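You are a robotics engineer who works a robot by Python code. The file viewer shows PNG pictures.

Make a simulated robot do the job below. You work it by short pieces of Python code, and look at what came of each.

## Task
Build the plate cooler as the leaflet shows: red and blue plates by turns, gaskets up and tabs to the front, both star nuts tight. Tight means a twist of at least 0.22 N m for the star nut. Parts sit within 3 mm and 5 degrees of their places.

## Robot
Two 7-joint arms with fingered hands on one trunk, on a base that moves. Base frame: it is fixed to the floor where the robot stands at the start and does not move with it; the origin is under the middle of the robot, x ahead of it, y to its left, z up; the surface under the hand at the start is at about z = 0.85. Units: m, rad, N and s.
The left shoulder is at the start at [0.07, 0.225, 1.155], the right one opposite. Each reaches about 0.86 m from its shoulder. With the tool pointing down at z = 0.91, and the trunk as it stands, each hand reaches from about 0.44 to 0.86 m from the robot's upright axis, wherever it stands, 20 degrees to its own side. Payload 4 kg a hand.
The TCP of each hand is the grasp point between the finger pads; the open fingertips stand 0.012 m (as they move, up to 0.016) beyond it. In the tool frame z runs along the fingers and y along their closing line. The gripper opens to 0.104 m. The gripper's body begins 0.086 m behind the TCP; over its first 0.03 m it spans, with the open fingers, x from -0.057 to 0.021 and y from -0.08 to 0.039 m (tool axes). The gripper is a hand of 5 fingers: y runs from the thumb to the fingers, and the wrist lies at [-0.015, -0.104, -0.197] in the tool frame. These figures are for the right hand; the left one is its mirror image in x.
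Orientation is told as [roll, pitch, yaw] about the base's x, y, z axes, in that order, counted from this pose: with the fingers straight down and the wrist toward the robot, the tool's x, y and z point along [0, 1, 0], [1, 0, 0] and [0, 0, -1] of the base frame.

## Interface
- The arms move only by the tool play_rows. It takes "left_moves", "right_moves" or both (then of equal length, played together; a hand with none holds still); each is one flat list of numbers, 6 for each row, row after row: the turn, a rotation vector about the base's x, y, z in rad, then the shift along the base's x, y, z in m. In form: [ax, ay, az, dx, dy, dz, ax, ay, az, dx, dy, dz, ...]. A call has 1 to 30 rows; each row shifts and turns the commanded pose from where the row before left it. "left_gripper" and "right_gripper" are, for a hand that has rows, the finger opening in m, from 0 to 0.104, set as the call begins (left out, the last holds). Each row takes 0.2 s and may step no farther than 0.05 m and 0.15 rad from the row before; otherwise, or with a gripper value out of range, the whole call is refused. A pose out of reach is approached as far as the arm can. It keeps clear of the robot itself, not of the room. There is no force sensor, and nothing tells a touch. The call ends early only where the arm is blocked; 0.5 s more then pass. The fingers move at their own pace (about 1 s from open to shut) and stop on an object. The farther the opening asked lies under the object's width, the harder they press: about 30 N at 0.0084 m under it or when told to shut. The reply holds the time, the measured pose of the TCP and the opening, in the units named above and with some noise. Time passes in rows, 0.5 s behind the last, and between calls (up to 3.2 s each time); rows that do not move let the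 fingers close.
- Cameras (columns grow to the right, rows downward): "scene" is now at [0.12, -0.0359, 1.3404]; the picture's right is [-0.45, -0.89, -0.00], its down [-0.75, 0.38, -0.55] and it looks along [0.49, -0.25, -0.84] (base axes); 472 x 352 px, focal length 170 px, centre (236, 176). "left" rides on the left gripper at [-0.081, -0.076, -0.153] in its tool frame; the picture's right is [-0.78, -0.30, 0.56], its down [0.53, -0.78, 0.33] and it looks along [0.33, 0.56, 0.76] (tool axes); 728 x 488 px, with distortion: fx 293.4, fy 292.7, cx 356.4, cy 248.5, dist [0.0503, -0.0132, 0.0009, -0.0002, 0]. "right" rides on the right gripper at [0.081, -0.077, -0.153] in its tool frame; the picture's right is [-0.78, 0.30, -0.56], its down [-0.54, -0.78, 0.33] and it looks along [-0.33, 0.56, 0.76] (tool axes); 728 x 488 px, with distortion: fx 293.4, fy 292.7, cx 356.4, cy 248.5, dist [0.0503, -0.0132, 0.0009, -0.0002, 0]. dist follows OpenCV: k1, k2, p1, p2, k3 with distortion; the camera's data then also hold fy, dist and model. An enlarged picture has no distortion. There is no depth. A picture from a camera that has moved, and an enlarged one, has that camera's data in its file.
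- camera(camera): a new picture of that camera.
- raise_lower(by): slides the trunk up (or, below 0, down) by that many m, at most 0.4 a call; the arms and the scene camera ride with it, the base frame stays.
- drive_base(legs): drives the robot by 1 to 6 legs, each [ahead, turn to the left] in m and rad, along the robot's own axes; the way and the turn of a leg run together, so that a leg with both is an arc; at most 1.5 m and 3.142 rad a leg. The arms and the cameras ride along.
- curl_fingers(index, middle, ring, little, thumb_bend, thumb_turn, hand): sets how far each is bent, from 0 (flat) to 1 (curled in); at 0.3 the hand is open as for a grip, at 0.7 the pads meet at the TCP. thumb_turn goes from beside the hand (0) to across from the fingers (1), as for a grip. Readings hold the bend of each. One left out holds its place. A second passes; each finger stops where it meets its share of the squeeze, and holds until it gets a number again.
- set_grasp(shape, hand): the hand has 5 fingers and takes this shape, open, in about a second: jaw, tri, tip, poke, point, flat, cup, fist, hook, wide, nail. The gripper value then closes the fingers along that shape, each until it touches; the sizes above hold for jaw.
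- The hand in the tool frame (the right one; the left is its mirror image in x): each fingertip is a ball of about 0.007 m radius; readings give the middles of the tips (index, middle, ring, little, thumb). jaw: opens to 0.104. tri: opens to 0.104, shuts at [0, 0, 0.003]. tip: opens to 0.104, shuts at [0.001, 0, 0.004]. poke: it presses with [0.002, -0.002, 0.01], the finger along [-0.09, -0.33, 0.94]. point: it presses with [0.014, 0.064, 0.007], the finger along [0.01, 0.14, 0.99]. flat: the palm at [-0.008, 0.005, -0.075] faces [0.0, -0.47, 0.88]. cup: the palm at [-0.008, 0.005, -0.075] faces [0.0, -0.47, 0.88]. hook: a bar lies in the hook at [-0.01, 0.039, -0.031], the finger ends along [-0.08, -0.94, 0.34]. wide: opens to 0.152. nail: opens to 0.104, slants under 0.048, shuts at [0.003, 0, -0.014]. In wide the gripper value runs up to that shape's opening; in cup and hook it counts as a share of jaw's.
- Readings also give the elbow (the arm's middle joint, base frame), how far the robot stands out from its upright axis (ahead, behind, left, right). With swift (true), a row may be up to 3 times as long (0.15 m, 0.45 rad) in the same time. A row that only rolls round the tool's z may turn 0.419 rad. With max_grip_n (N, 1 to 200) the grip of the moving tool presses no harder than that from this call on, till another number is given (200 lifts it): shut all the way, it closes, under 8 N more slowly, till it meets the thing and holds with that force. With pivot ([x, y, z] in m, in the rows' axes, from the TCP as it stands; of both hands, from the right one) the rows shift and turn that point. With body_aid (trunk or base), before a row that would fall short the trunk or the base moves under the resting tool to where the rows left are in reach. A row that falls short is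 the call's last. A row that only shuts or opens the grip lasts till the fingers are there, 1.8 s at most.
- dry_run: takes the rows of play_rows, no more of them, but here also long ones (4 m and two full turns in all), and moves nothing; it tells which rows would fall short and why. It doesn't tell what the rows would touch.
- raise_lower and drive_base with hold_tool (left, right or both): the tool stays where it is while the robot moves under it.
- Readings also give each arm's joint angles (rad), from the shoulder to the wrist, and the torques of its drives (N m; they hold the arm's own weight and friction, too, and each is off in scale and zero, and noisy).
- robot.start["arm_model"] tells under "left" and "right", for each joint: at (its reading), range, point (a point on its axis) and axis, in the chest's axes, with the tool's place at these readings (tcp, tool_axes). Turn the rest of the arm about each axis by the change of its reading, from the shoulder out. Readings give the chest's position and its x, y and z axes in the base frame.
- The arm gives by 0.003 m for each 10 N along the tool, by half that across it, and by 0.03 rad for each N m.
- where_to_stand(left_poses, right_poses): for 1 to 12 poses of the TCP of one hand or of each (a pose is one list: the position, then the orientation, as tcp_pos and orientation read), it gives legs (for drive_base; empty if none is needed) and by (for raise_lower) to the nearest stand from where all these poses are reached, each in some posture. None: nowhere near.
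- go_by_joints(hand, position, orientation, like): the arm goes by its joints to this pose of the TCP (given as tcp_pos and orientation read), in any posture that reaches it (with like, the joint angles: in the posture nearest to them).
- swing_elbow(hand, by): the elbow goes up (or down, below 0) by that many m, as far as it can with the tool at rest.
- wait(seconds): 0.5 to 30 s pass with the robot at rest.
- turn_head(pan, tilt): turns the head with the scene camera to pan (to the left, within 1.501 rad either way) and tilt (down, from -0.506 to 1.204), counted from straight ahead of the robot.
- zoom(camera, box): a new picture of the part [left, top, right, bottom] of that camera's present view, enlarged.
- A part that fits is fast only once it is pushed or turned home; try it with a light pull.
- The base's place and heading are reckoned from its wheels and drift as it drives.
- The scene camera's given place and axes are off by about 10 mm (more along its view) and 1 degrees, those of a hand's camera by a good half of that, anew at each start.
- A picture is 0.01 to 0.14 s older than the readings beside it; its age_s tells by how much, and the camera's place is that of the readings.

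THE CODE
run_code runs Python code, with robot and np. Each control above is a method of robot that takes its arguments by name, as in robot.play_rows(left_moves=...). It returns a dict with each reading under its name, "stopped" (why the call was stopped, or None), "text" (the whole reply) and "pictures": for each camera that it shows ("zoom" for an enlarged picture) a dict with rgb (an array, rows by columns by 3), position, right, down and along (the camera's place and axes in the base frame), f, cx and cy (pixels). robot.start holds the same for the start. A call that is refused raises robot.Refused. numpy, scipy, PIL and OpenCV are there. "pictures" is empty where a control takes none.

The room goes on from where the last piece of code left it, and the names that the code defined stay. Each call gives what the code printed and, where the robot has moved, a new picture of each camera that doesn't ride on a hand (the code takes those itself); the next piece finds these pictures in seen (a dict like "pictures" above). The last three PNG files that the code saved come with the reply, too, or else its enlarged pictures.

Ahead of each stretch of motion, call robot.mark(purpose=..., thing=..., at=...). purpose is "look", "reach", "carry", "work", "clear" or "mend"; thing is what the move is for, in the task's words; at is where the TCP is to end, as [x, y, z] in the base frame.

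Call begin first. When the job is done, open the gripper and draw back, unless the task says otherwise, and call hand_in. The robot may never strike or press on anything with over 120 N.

Request:
begin()

```text
The code runs in /workdir/runs/start0.
time_s: 0.0
left_tcp_pos: [0.4995, -0.0983, 1.1423]
left_orientation: [0.0, -0.001, -0.002]
left_finger_gap: 0.1037
left_shape: jaw
left_bend: [0.3, 0.3, 0.3, 0.3, 0.3, 0.97]
left_fingertips: [[-0.0055, 0.0584, 0.0031], [0.0108, 0.059, 0.0036], [0.0276, 0.06, -0.0002], [0.0432, 0.0574, -0.0194], [0.0003, -0.059, 0.0024]]
left_joint angles: [1.646, -0.058, -1.066, 1.555, 0.923, -2.011, 1.312]
left_joint torques: [13.11, 0.37, 7.67, 0.2, -0.59, 0.18, 0.03]
left_elbow: [0.3947, 0.1853, 1.1888]
right_tcp_pos: [0.3679, -0.4878, 1.2513]
right_orientation: [0.0, 0.001, 0.001]
right_finger_gap: 0.1036
right_shape: jaw
right_bend: [0.3, 0.3, 0.3, 0.3, 0.3, 0.97]
right_fingertips: [[0.0066, 0.0577, 0.0027], [-0.0102, 0.0586, 0.0039], [-0.028, 0.0592, -0.0003], [-0.0431, 0.0572, -0.0193], [0.0003, -0.0594, 0.0014]]
right_joint angles: [0.222, 1.684, 0.693, 1.724, 1.717, -1.817, 0.232]
right_joint torques: [4.72, 14.13, 5.15, -2.01, -0.2, 0.73, 0.03]
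right_elbow: [0.0753, -0.547, 1.2078]
trunk travel left (down, up): [-0.65, 0.29]
robot x, y, heading: [0.0022, 0.0006, 0.002]
stands out: [0.575, 0.27, 0.308, 0.613]
chest position: [0.0004, -0.0006, 1.1539]
chest axes: [[1.0, 0.0, -0.0002], [0.0, 1.0, 0.0002], [0.0002, -0.0002, 1.0]]
head pan, tilt: [-0.471, 0.995]
at 0 s; pictures: scene
```

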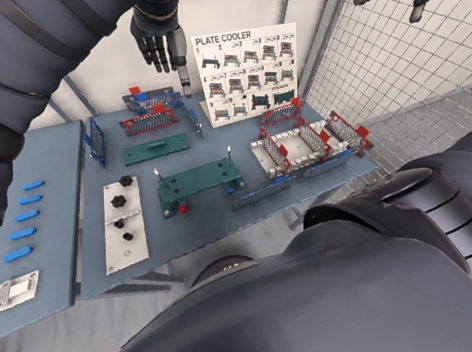

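```python
from PIL import Image
import json
print({k:v for k,v in robot.start.items() if k not in('pictures',)})
def save(p,name,s=1):
    im=Image.fromarray(p['rgb'])
    if s!=1: im=im.resize((int(im.width*s),int(im.height*s)),Image.LANCZOS)
    im.save(name)
z=robot.zoom(camera='scene',box=[185,15,310,130])
p=z['pictures']['zoom']; print({k:v for k,v in p.items() if k!='rgb'},p['rgb'].shape)
save(p,'z1.png')
z=robot.zoom(camera='scene',box=[80,75,230,190]); save(z['pictures']['zoom'],'z2.png')
z=robot.zoom(camera='scene',box=[225,90,385,215]); save(z['pictures']['zoom'],'z3.png')
```

```text
{'stopped': None, 'text': 'time_s: 0.0\nleft_tcp_pos: [0.4995, -0.0983, 1.1423]\nleft_orientation: [0.0, -0.001, -0.002]\nleft_finger_gap: 0.1037\nleft_shape: jaw\nleft_bend: [0.3, 0.3, 0.3, 0.3, 0.3, 0.97]\nleft_fingertips: [[-0.0055, 0.0584, 0.0031], [0.0108, 0.059, 0.0036], [0.0276, 0.06, -0.0002], [0.0432, 0.0574, -0.0194], [0.0003, -0.059, 0.0024]]\nleft_joint angles: [1.646, -0.058, -1.066, 1.555, 0.923, -2.011, 1.312]\nleft_joint torques: [13.11, 0.37, 7.67, 0.2, -0.59, 0.18, 0.03]\nleft_elbow: [0.3947, 0.1853, 1.1888]\nright_tcp_pos: [0.3679, -0.4878, 1.2513]\nright_orientation: [0.0, 0.001, 0.001]\nright_finger_gap: 0.1036\nright_shape: jaw\nright_bend: [0.3, 0.3, 0.3, 0.3, 0.3, 0.97]\nright_fingertips: [[0.0066, 0.0577, 0.0027], [-0.0102, 0.0586, 0.0039], [-0.028, 0.0592, -0.0003], [-0.0431, 0.0572, -0.0193], [0.0003, -0.0594, 0.0014]]\nright_joint angles: [0.222, 1.684, 0.693, 1.724, 1.717, -1.817, 0.232]\nright_joint torques: [4.72, 14.13, 5.15, -2.01, -0.2, 0.73, 0.03]\nright_elbow: [0.0753, -0.547, 1.2078]\ntrunk travel left (down, up): [-0.65, 0.29]\nrobot x, y, heading: [0.0022, 0.0006, 0.002]\nstands out: [0.575, 0.27, 0.308, 0.613]\nchest position: [0.0004, -0.0006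, 1.1539]\nchest axes: [[1.0, 0.0, -0.0002], [0.0, 1.0, 0.0002], [0.0002, -0.0002, 1.0]]\nhead pan, tilt: [-0.471, 0.995]', 'time_s': 0.0, 'left_tcp_pos': [0.4995, -0.0983, 1.1423], 'left_orientation': [0.0, -0.001, -0.002], 'left_finger_gap': 0.1037, 'left_shape': 'jaw', 'left_bend': [0.3, 0.3, 0.3, 0.3, 0.3, 0.97], 'left_fingertips': [[-0.0055, 0.0584, 0.0031], [0.0108, 0.059, 0.0036], [0.0276, 0.06, -0.0002], [0.0432, 0.0574, -0.0194], [0.0003, -0.059, 0.0024]], 'left_joint angles': [1.646, -0.058, -1.066, 1.555, 0.923, -2.011, 1.312], 'left_joint torques': [13.11, 0.37, 7.67, 0.2, -0.59, 0.18, 0.03], 'left_elbow': [0.3947, 0.1853, 1.1888], 'right_tcp_pos': [0.3679, -0.4878, 1.2513], 'right_orientation': [0.0, 0.001, 0.001], 'right_finger_gap': 0.1036, 'right_shape': 'jaw', 'right_bend': [0.3, 0.3, 0.3, 0.3, 0.3, 0.97], 'right_fingertips': [[0.0066, 0.0577, 0.0027], [-0.0102, 0.0586, 0.0039], [-0.028, 0.0592, -0.0003], [-0.0431, 0.0572, -0.0193], [0.0003, -0.0594, 0.0014]], 'right_joint angles': [0.222, 1.684, 0.693, 1.724, 1.717, -1.817, 0.232], 'right_joint torques': [4.72, 14.13, 5.15, -2.01, -0.2, 0.73, 0.03], 'right_elbow': [0.0753, -0.547, 1.2078], 'trunk travel left (down, up)': [-0.65, 0.29], 'robot x, y, heading': [0.0022, 0.0006, 0.002], 'stands out': [0.575, 0.27, 0.308, 0.613], 'chest position': [0.0004, -0.0006, 1.1539], 'chest axes': [[1.0, 0.0, -0.0002], [0.0, 1.0, 0.0002], [0.0002, -0.0002, 1.0]], 'head pan, tilt': [-0.471, 0.995], 'arm_model': {'left': {'at': [1.6455, -0.05794, -1.06709, 1.55491, 0.92293, -2.0101, 1.31266], 'range': [[-1.15192, 2.96706], [-0.40143, 2.56563], [-2.56563, 2.56563], [0.03491, 2.51327], [-2.86234, 2.86234], [-2.00713, 2.00713], [-3.00197, 3.00197]], 'point': [[0.0698, 0.1553, 0.0], [0.0698, 0.2253, 0.0], [0.1684, 0.2195, 0.0074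], [0.3966, 0.1887, 0.0342], [0.4095, 0.101, 0.0831], [0.3945, -0.0835, 0.184], [0.4276, -0.0835, 0.1401]], 'axis': [[0.0, -1.0, 0.0002], [-0.0748, 0.0002, 0.9972], [-0.9955, 0.058, -0.0747], [0.0376, -0.4821, -0.8753], [0.071, 0.875, -0.4789], [-0.7721, -0.2557, -0.5818], [-0.6018, 0.0, 0.7986]], 'slides': [False, False, False, False, False, False, False], 'tcp': [0.499, -0.0985, -0.0132], 'tool_axes': [[-0.0004, 1.0, -0.0002], [1.0, 0.0004, 0.0], [0.0, -0.0002, -1.0]]}, 'right': {'at': [0.22131, 1.68372, 0.69324, 1.72456, 1.71758, -1.81619, 0.23213], 'range': [[-1.15192, 2.96706], [-0.40143, 2.56563], [-2.56563, 2.56563], [0.03491, 2.51327], [-2.86234, 2.86234], [-2.00713, 2.00713], [-3.00197, 3.00197]], 'point': [[0.0698, -0.1547, 0.0001], [0.0698, -0.2247, 0.0001], [0.0674, -0.3231, 0.011], [0.0739, -0.5512, 0.0523], [0.1355, -0.5484, 0.1325], [0.2636, -0.5013, 0.2931], [0.2967, -0.5013, 0.2492]], 'axis': [[0.0, -1.0, 0.0002], [-0.9756, -0.0001, -0.2197], [-0.0248, -0.9936, 0.1102], [-0.7913, 0.0869, 0.6052], [0.6075, 0.2235, 0.7622], [0.184, -0.9731, 0.1387], [0.602, 0.0, -0.7985]], 'slides': [False, False, False, False, False, False, False], 'tcp': [0.3681, -0.4863, 0.0959], 'tool_axes': [[-0.0004, 1.0, -0.0002], [1.0, 0.0004, 0.0002], [0.0002, -0.0002, -1.0]]}}}
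{'position': array([ 0.12  , -0.0359,  1.3404]), 'right': array([-4.536e-01, -8.912e-01, -1.000e-04]), 'down': array([-0.7472,  0.3803, -0.545 ]), 'along': array([ 0.4858, -0.2471, -0.8384]), 'f': 520.9, 'cx': 200.8, 'cy': 492.8, 'age_s': 0.112} (352, 472, 3)
at 0 s; pictures: z1.png, z2.png, z3.png
```

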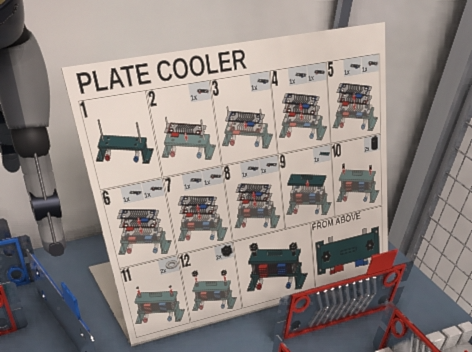

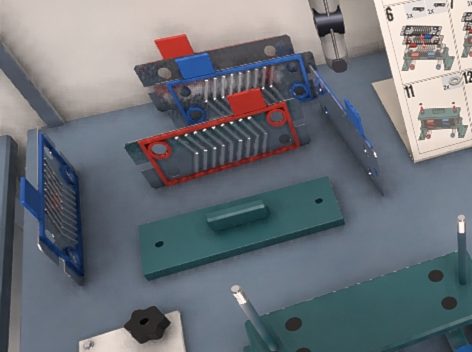

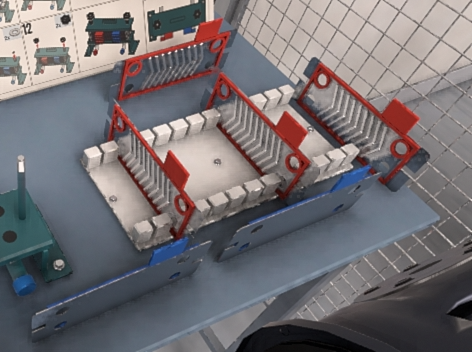

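```python
def Z(box,name,cam='scene',s=2):
    z=robot.zoom(camera=cam,box=box); p=z['pictures']['zoom']; save(p,name,s); return p
Z([195,35,255,80],'z1.png');Z([243,25,303,70],'z2.png');Z([200,65,260,110],'z3.png')
```

```text
at 0 s; pictures: z1.png, z2.png, z3.png
```

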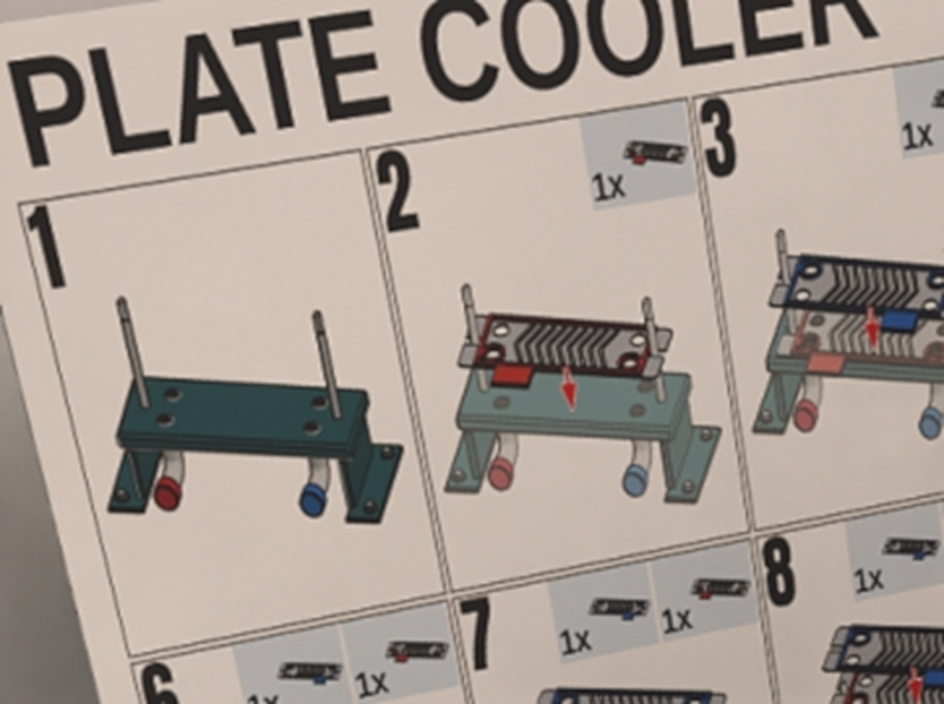

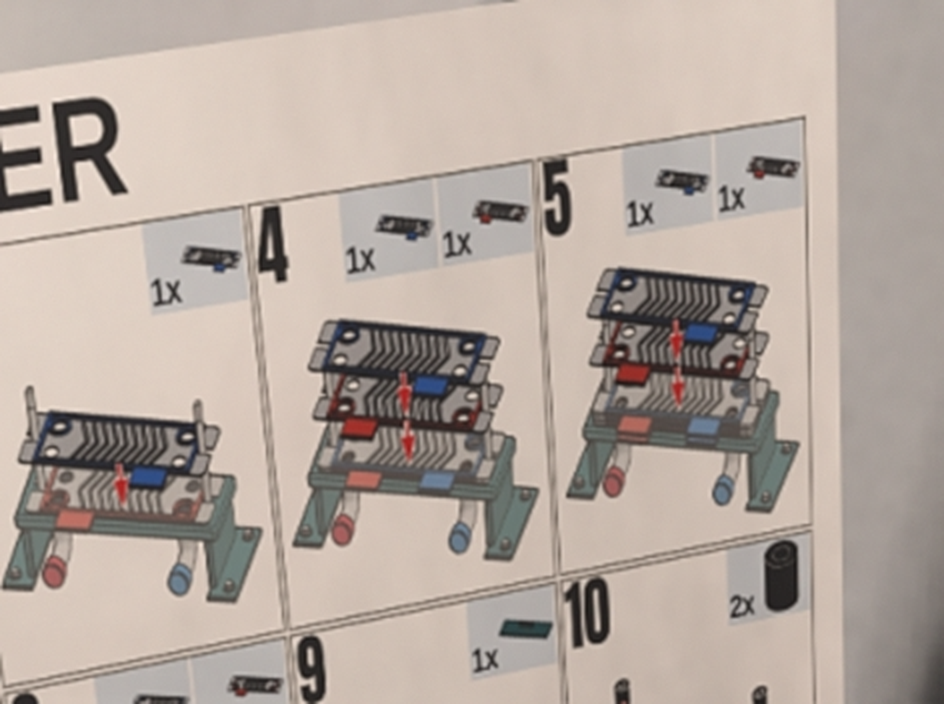

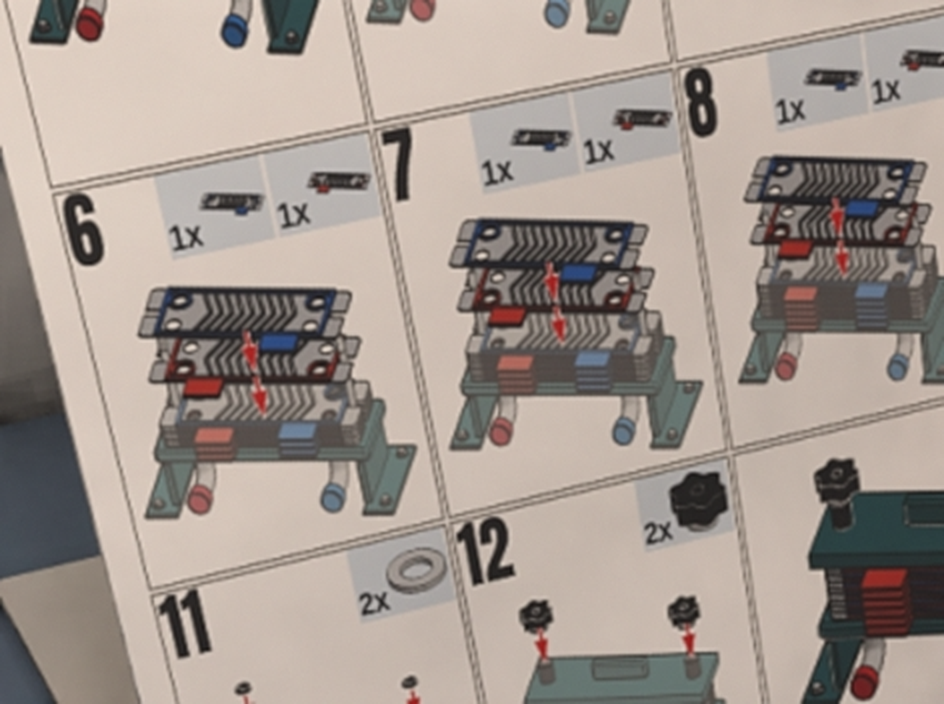

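```python
Z([238,72,302,120],'z1.png')
L=robot.camera(camera='left')['pictures']['left']; save(L,'l.png',1.5)
R=robot.camera(camera='right')['pictures']['right']; save(R,'r.png',1.5)
print({k:v for k,v in L.items() if k!='rgb'})
print({k:v for k,v in R.items() if k!='rgb'})
```

```text
{'position': array([ 0.4235, -0.182 ,  1.295 ]), 'right': array([-0.2971, -0.7759, -0.5565]), 'down': array([-0.7766,  0.5355, -0.332 ]), 'along': array([ 0.5556,  0.3335, -0.7616]), 'f': 293.4, 'cx': 356.4, 'cy': 248.5, 'fy': 292.7, 'dist': array([ 0.0503, -0.0132,  0.0009, -0.0002,  0.    ]), 'model': 'radial', 'age_s': 0.112}
{'position': array([ 0.2917, -0.4049,  1.4019]), 'right': array([ 0.2971, -0.7763,  0.556 ]), 'down': array([-0.7765, -0.5353, -0.3326]), 'along': array([ 0.5558, -0.3329, -0.7618]), 'f': 293.4, 'cx': 356.4, 'cy': 248.5, 'fy': 292.7, 'dist': array([ 0.0503, -0.0132,  0.0009, -0.0002,  0.    ]), 'model': 'radial', 'age_s': 0.088}
at 0 s; pictures: z1.png, l.png, r.png
```

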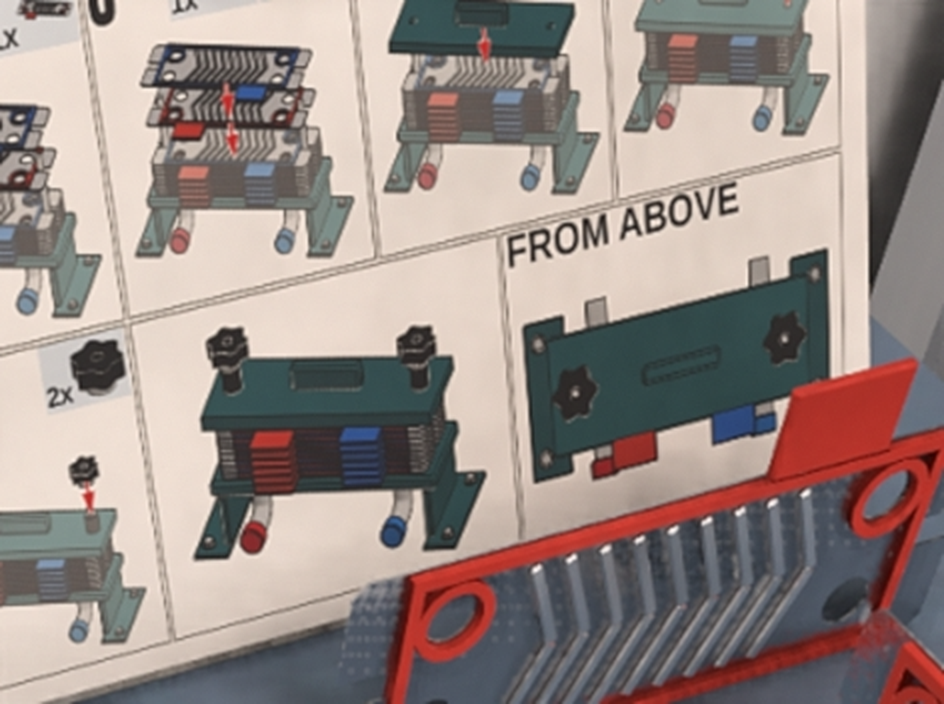

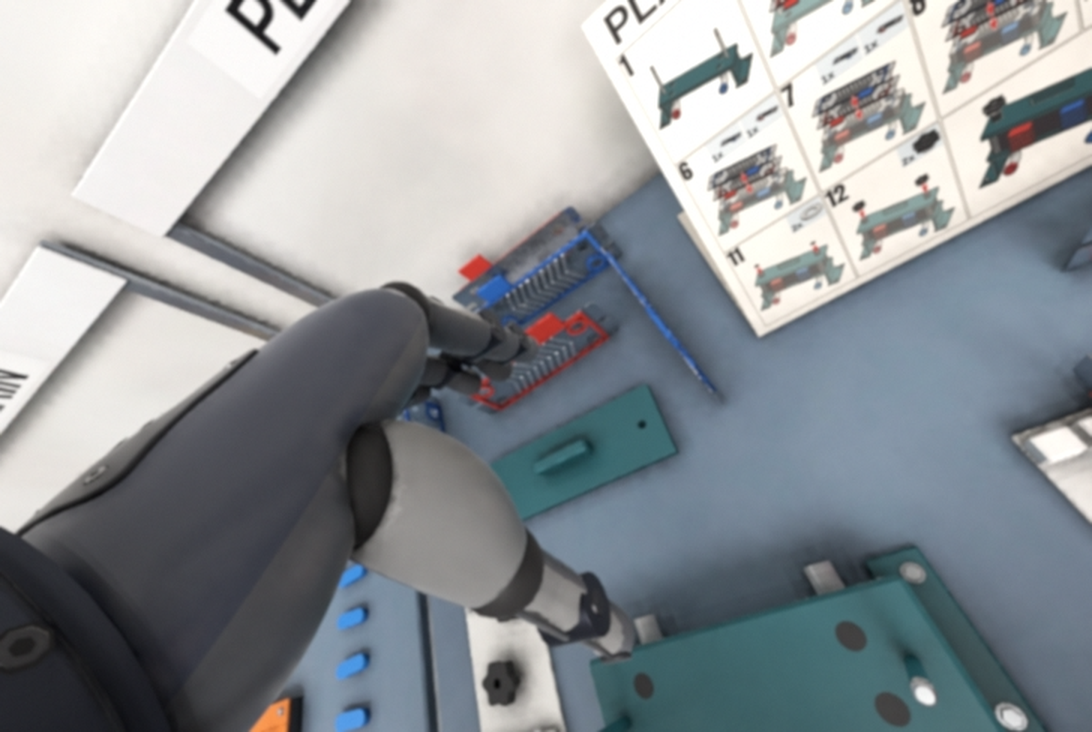

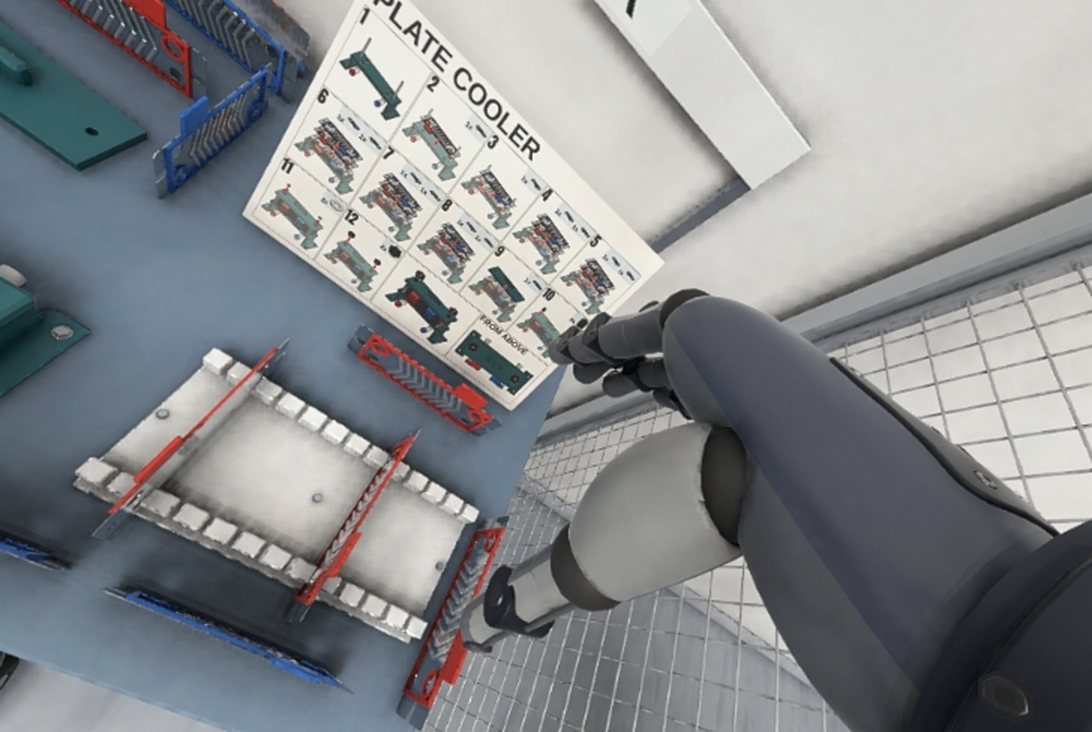

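```python
Z([140,135,260,225],'z1.png');Z([85,165,175,280],'z2.png');Z([110,75,210,150],'z3.png')
```

```text
at 0 s; pictures: z1.png, z2.png, z3.png
```

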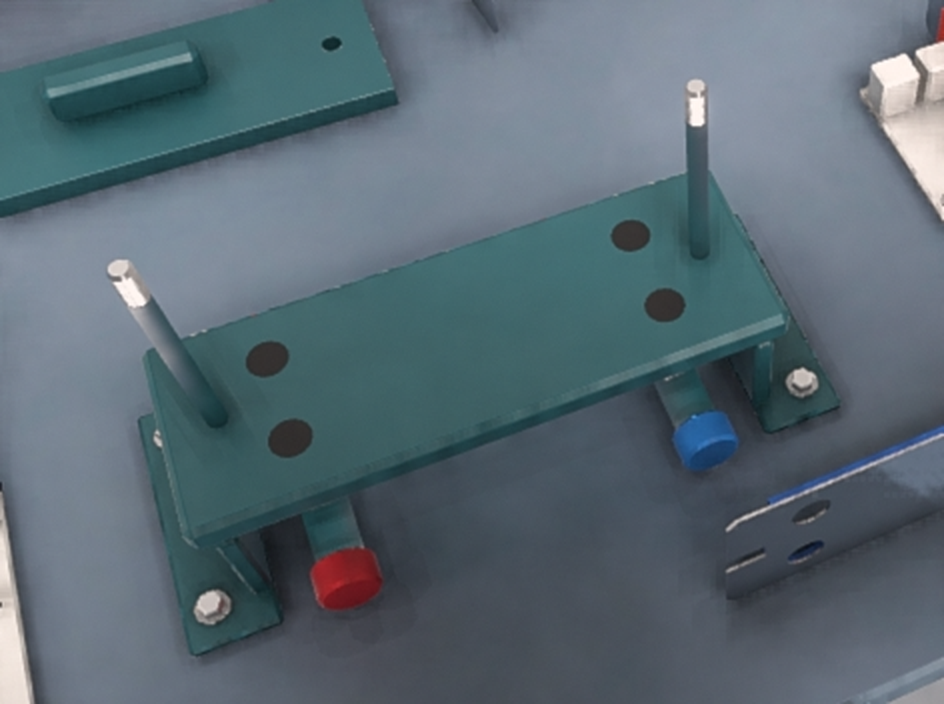

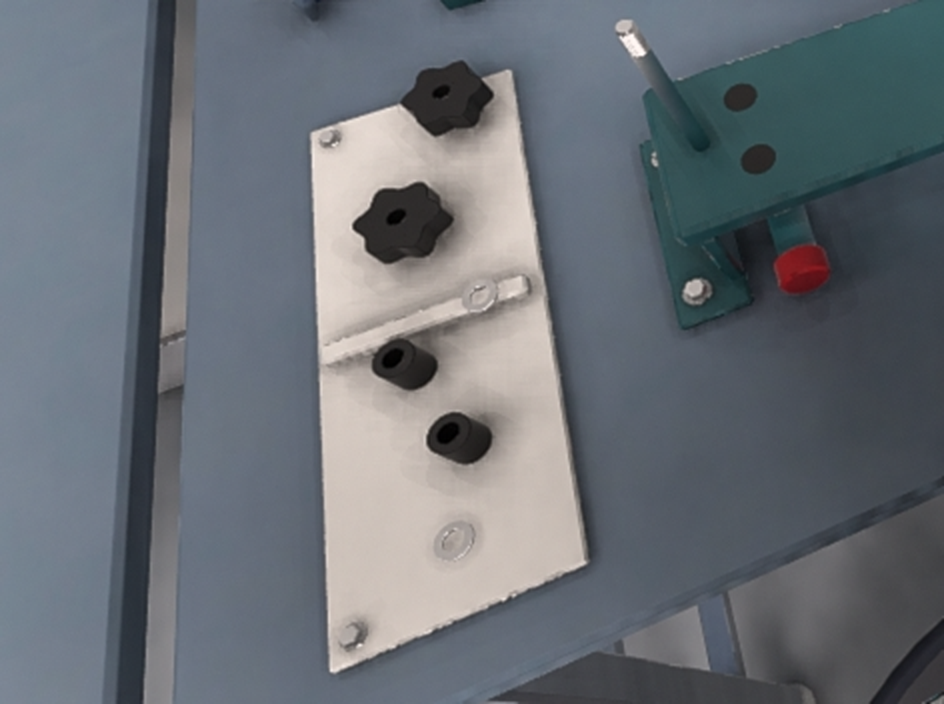

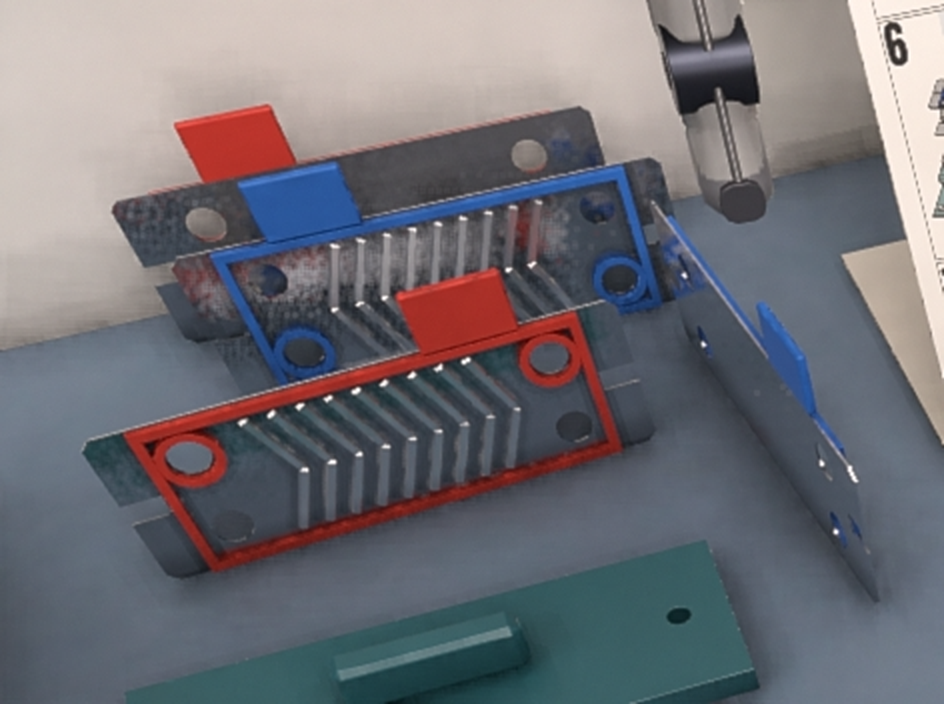

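```python
Z([225,140,325,215],'z1.png');Z([290,100,390,190],'z2.png');Z([0,0,240,160],'z3.png',cam='right',s=1.5)
```

```text
at 0 s; pictures: z1.png, z2.png, z3.png
```

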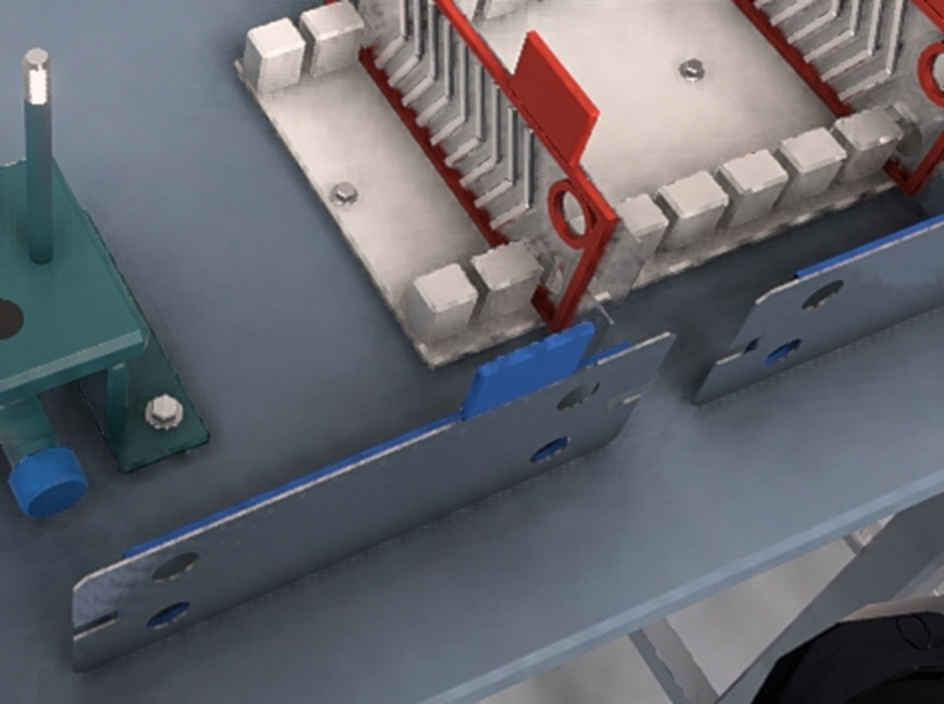

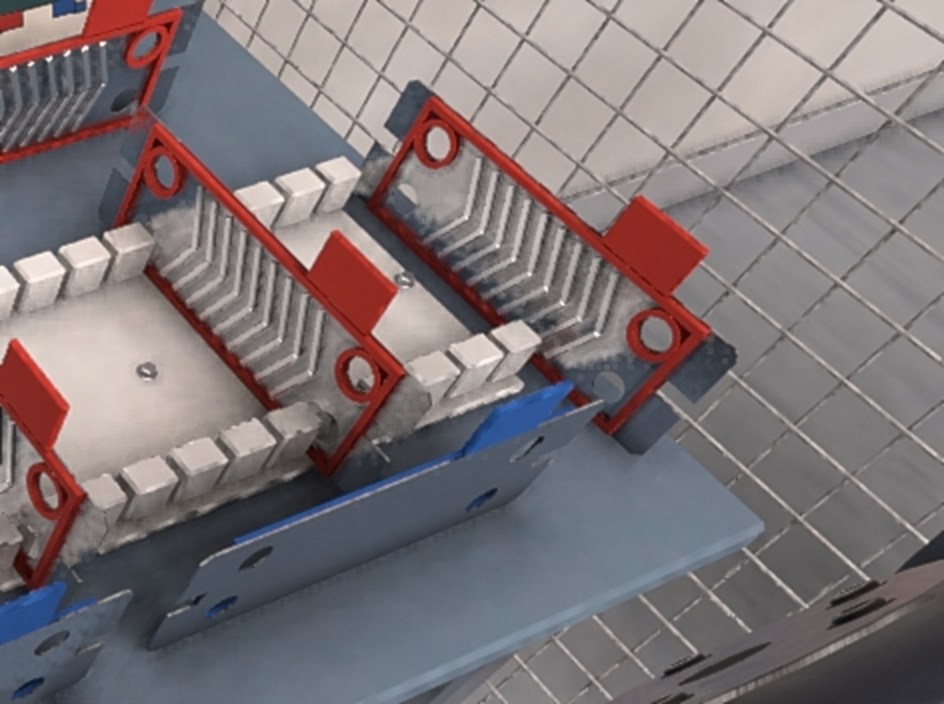

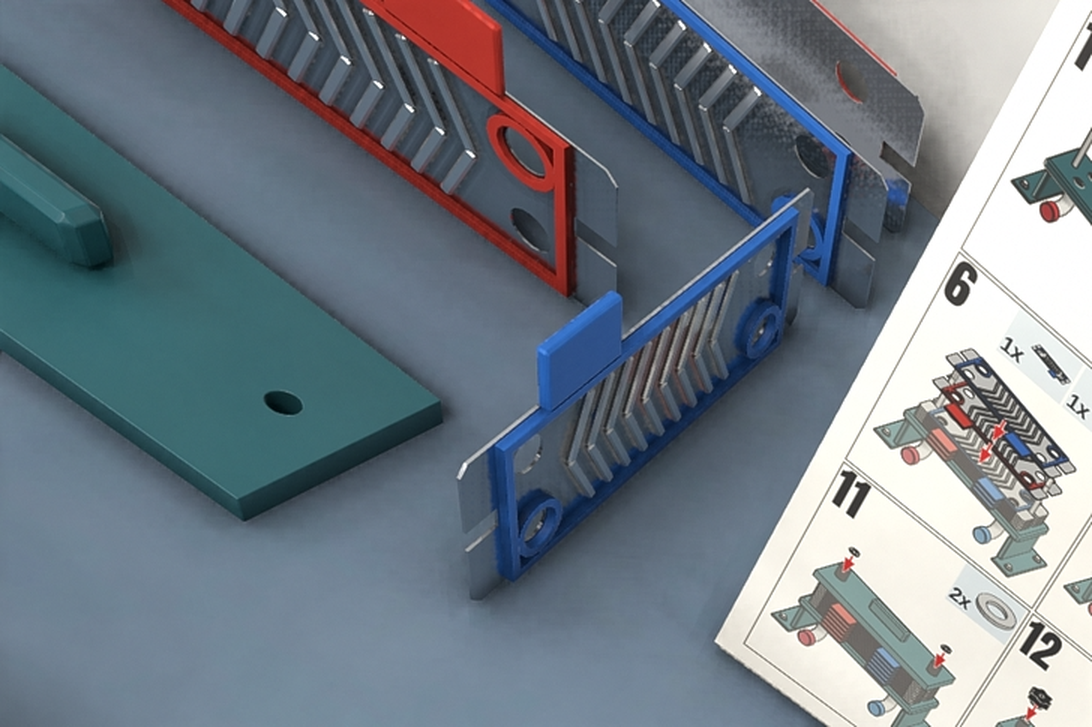

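```python
Z([60,105,140,175],'z1.png');Z([0,100,236,352],'z2.png');Z([0,180,360,488],'z3.png',cam='right',s=1.5)
```

```text
at 0 s; pictures: z1.png, z2.png, z3.png
```

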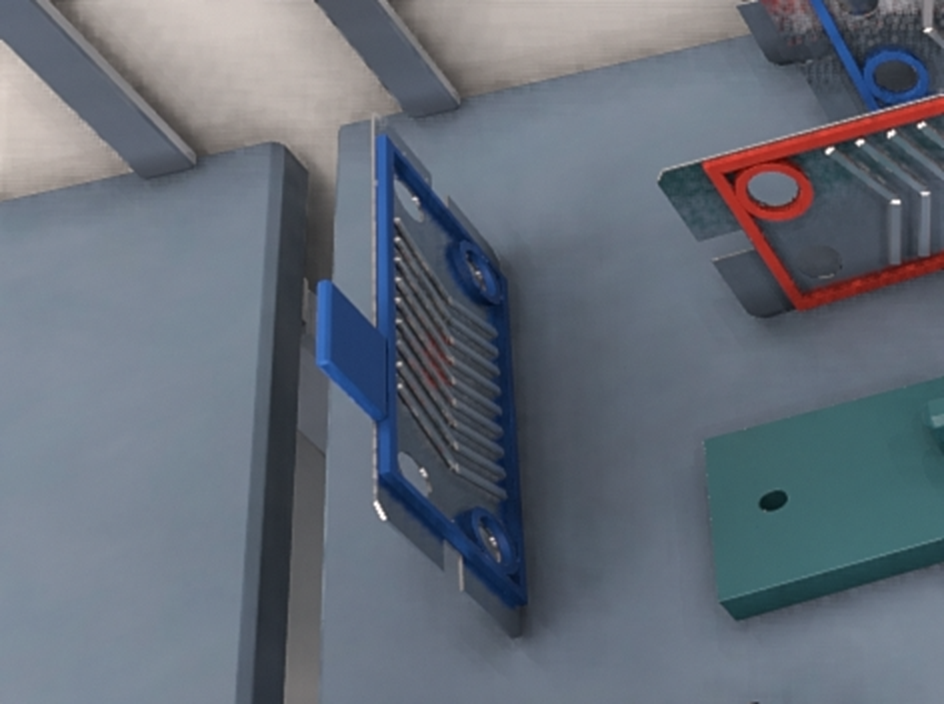

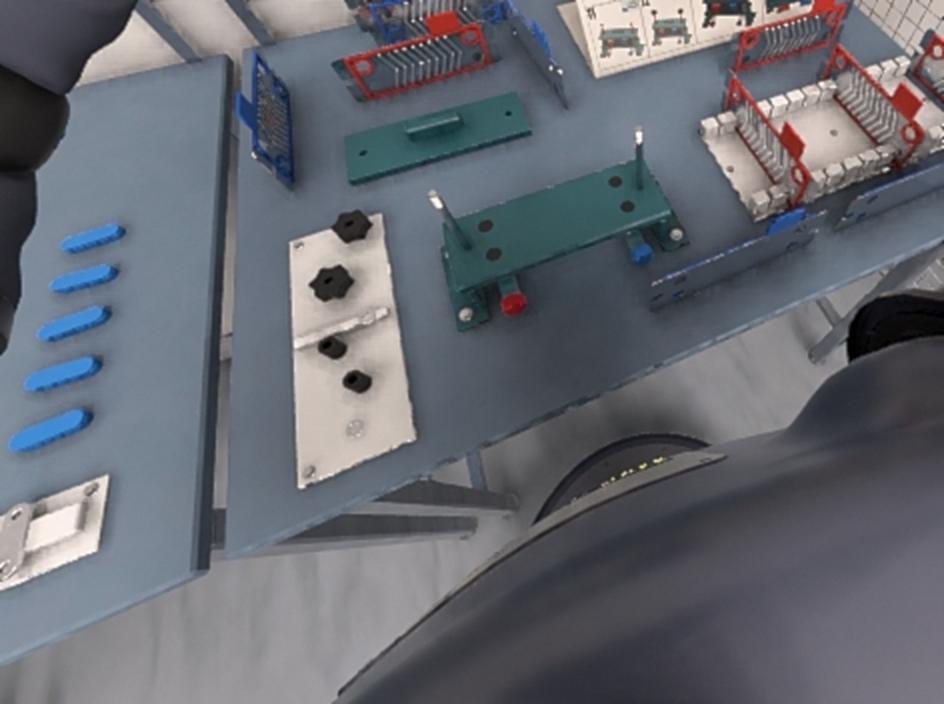

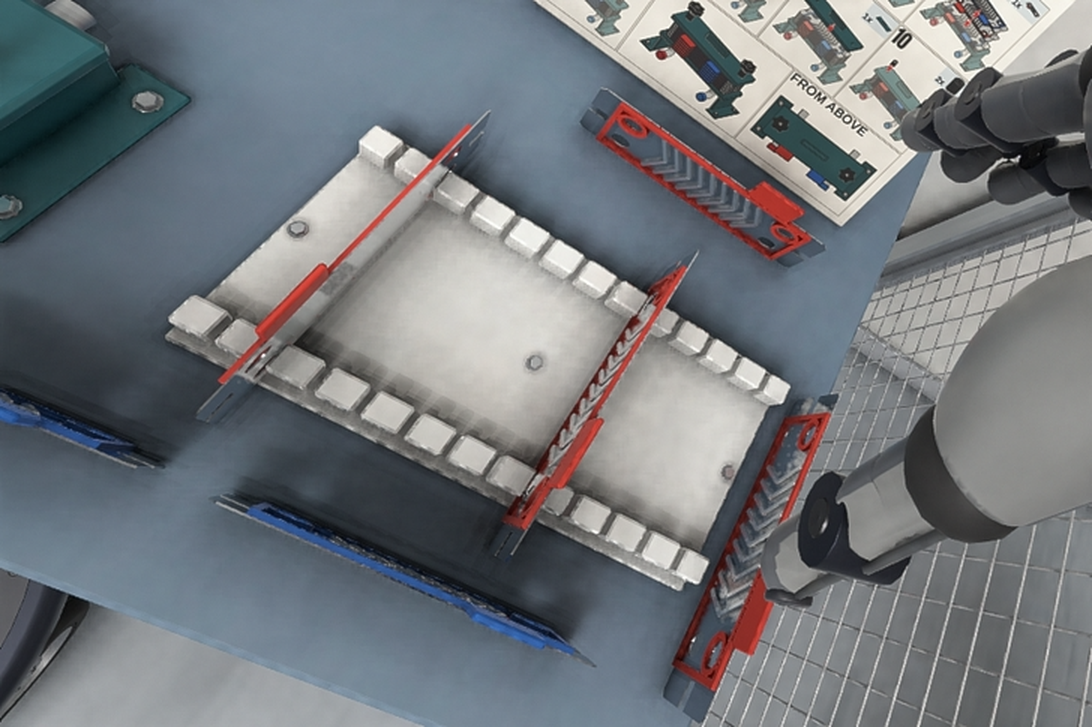

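```python
import cv2
def ray(p,u,v):
    if 'dist' in p and p.get('dist') is not None:
        K=np.array([[p['f'],0,p['cx']],[0,p.get('fy',p['f']),p['cy']],[0,0,1]])
        x,y=cv2.undistortPoints(np.array([[[u,v]]],float),K,np.array(p['dist']))[0,0]
    else:
        x=(u-p['cx'])/p['f']; y=(v-p['cy'])/p.get('fy',p['f'])
    d=np.array(p['along'])+x*np.array(p['right'])+y*np.array(p['down'])
    return np.array(p['position']),d/np.linalg.norm(d)
def onz(p,u,v,z):
    o,d=ray(p,u,v); return o+d*(z-o[2])/d[2]
def proj(p,X):
    X=np.atleast_2d(X)-np.array(p['position'])
    c=np.stack([X@p['right'],X@p['down'],X@p['along']],1)
    x=c[:,0]/c[:,2];y=c[:,1]/c[:,2]
    if 'dist' in p and p.get('dist') is not None:
        k1,k2,p1,p2,k3=p['dist'];r2=x*x+y*y;f=1+k1*r2+k2*r2**2+k3*r2**3
        x,y=x*f+2*p1*x*y+p2*(r2+2*x*x),y*f+p1*(r2+2*y*y)+2*p2*x*y
    return np.stack([p['f']*x+p['cx'],p.get('fy',p['f'])*y+p['cy']],1)
def tri(obs):
    A=np.zeros((3,3));b=np.zeros(3)
    rs=[ray(*o) for o in obs]
    for o,d in rs:
        M=np.eye(3)-np.outer(d,d);A+=M;b+=M@o
    X=np.linalg.solve(A,b)
    return X,[float(np.linalg.norm(np.cross(X-o,d))) for o,d in rs]
def ortho(p,x0,x1,y0,y1,z,res=0.001):
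    xs=np.arange(x1,x0,-res);ys=np.arange(y1,y0,-res)
    XX,YY=np.meshgrid(xs,ys,indexing='ij')
    P=np.stack([XX.ravel(),YY.ravel(),np.full(XX.size,z)],1)
    uv=proj(p,P).astype(np.float32)
    bad=((P-p['position'])@p['along'])<0.2*np.linalg.norm(P-p['position'],axis=1)
    uv[bad]=-10
    im=cv2.remap(np.ascontiguousarray(p['rgb']),uv[:,0].reshape(XX.shape),uv[:,1].reshape(XX.shape),cv2.INTER_CUBIC)
    return im
def grid(im,x0,x1,y0,y1,res,step=0.1):
    im=im.copy()
    for x in np.arange(np.ceil(x0/step)*step,x1,step):
        r=int(round((x1-x)/res));cv2.line(im,(0,r),(im.shape[1],r),(255,255,0),1);cv2.putText(im,'%.2f'%x,(2,r-2),0,0.45,(255,0,0),1)
    for y in np.arange(np.ceil(y0/step)*step,y1,step):
        c=int(round((y1-y)/res));cv2.line(im,(c,0),(c,im.shape[0]),(255,255,0),1);cv2.putText(im,'%.2f'%y,(c+2,12),0,0.45,(255,0,0),1)
    return im
S=robot.camera(camera='scene')['pictures']['scene']
np.set_printoptions(precision=4,suppress=True)
for n,p in (('a',S),('b',L),('c',R)):
    Image.fromarray(grid(ortho(p,0.2,1.0,-0.8,0.5,0.85,0.001),0.2,1.0,-0.8,0.5,0.001)).save(n+'.png')
```

```text
at 0 s; pictures: a.png, b.png, c.png
```

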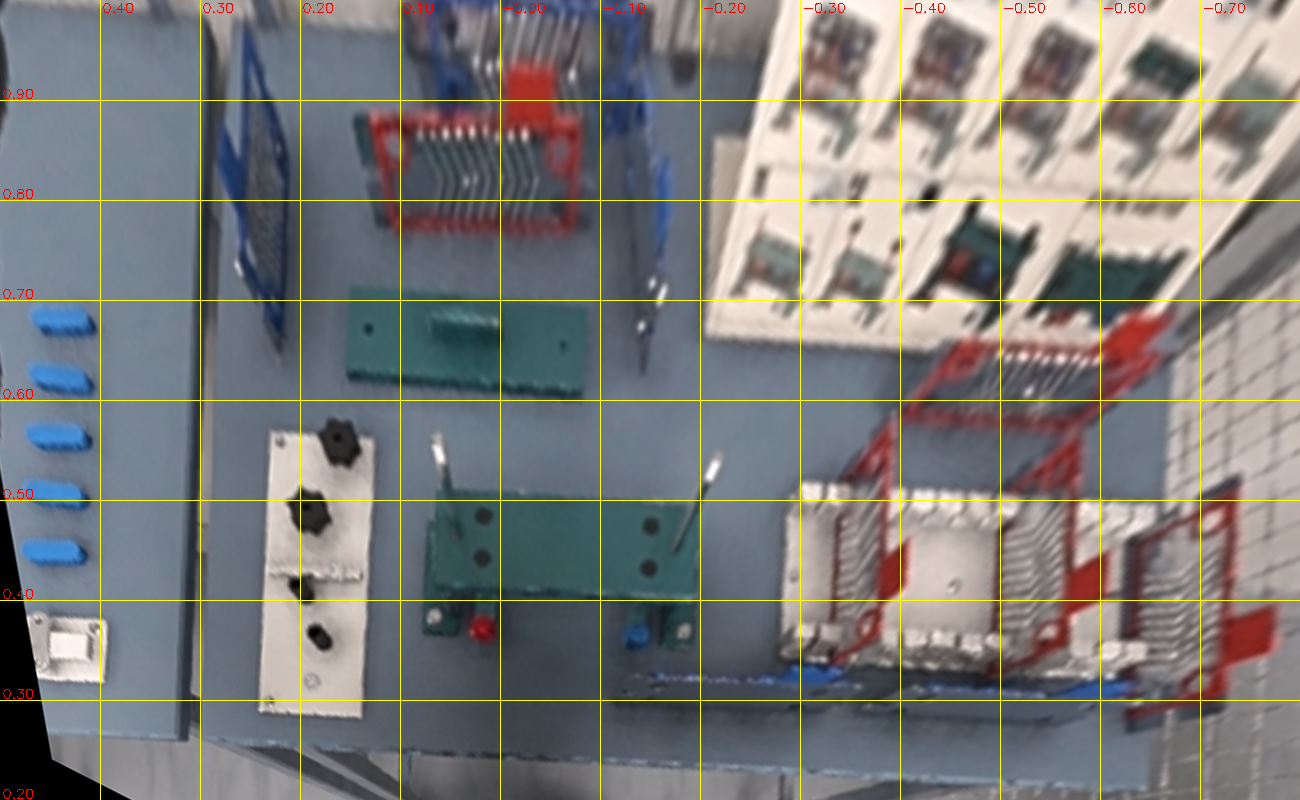

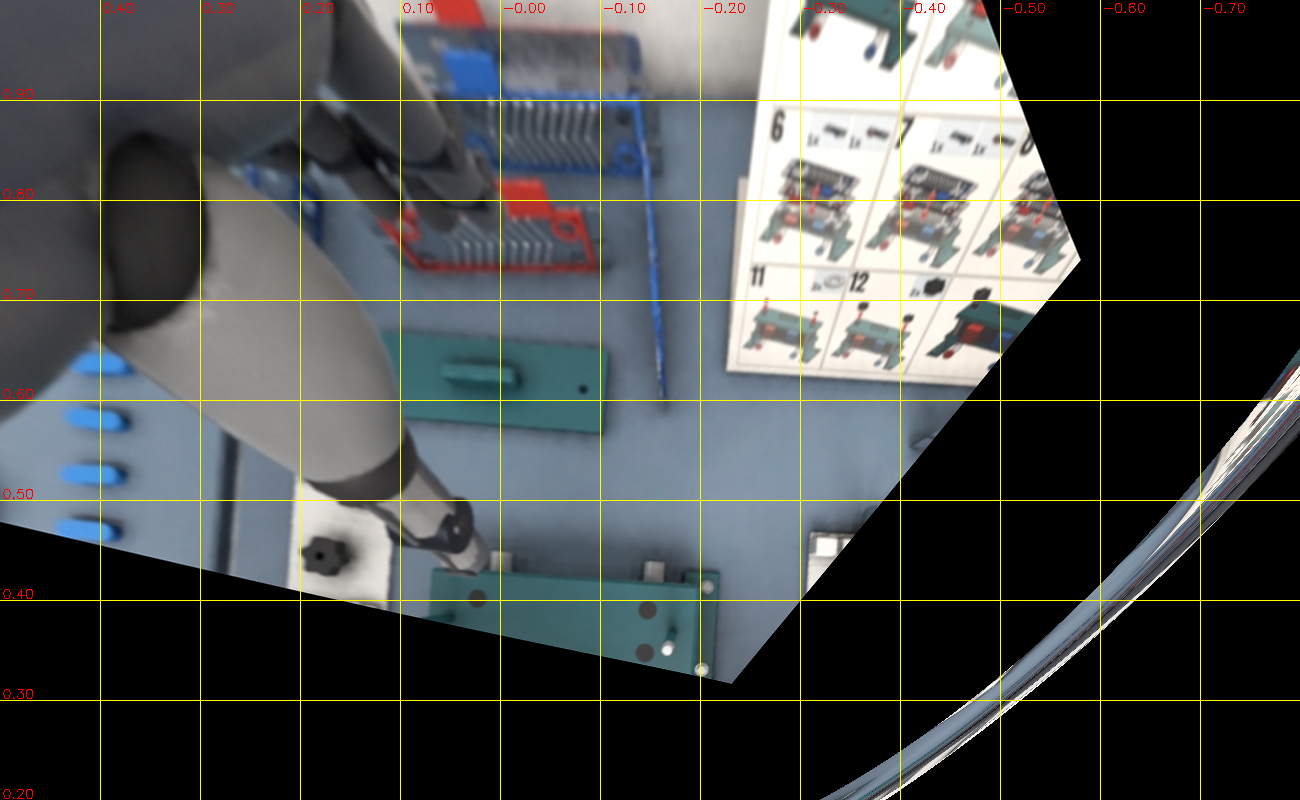

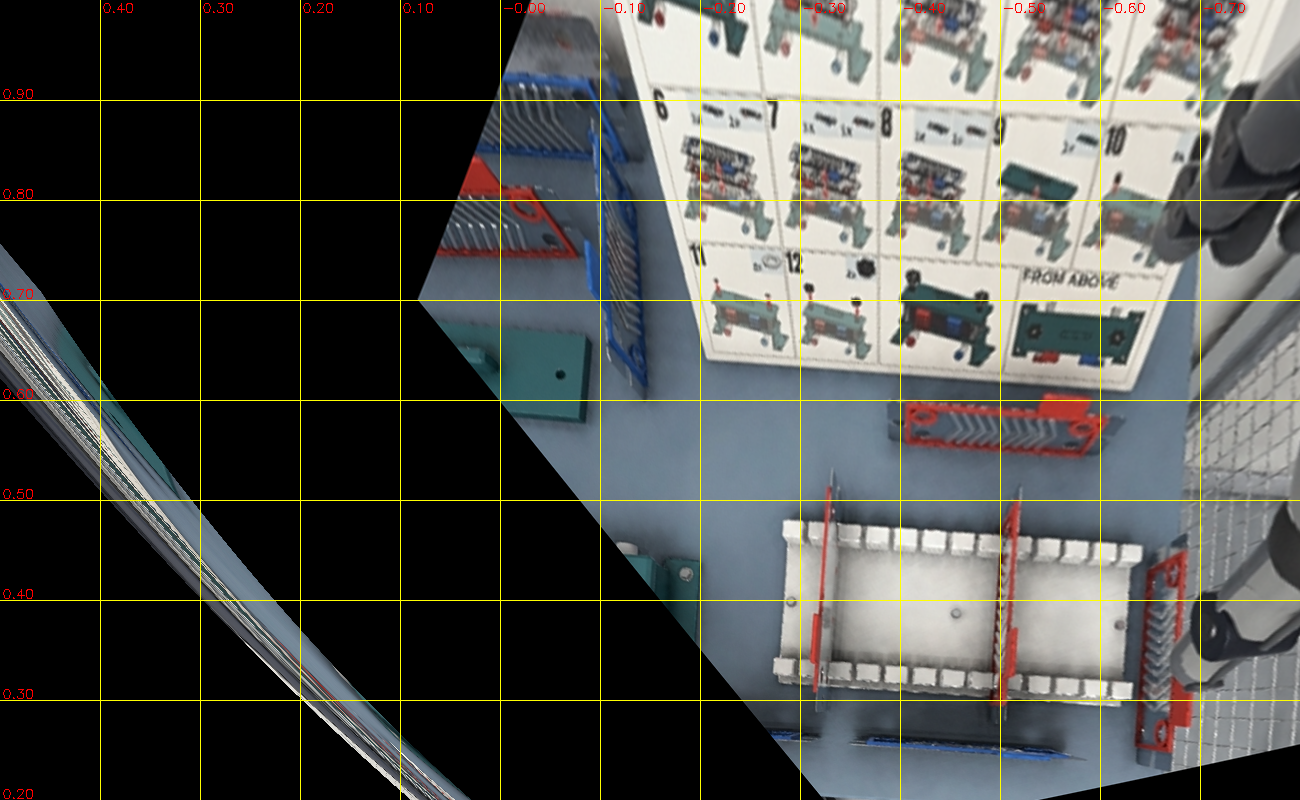

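```python
Z([290,90,530,280],'z1.png',cam='left',s=1.5);Z([280,160,440,300],'z2.png',cam='right',s=1.5);Z([170,70,230,140],'z3.png')
```

```text
at 0 s; pictures: z1.png, z2.png, z3.png
```

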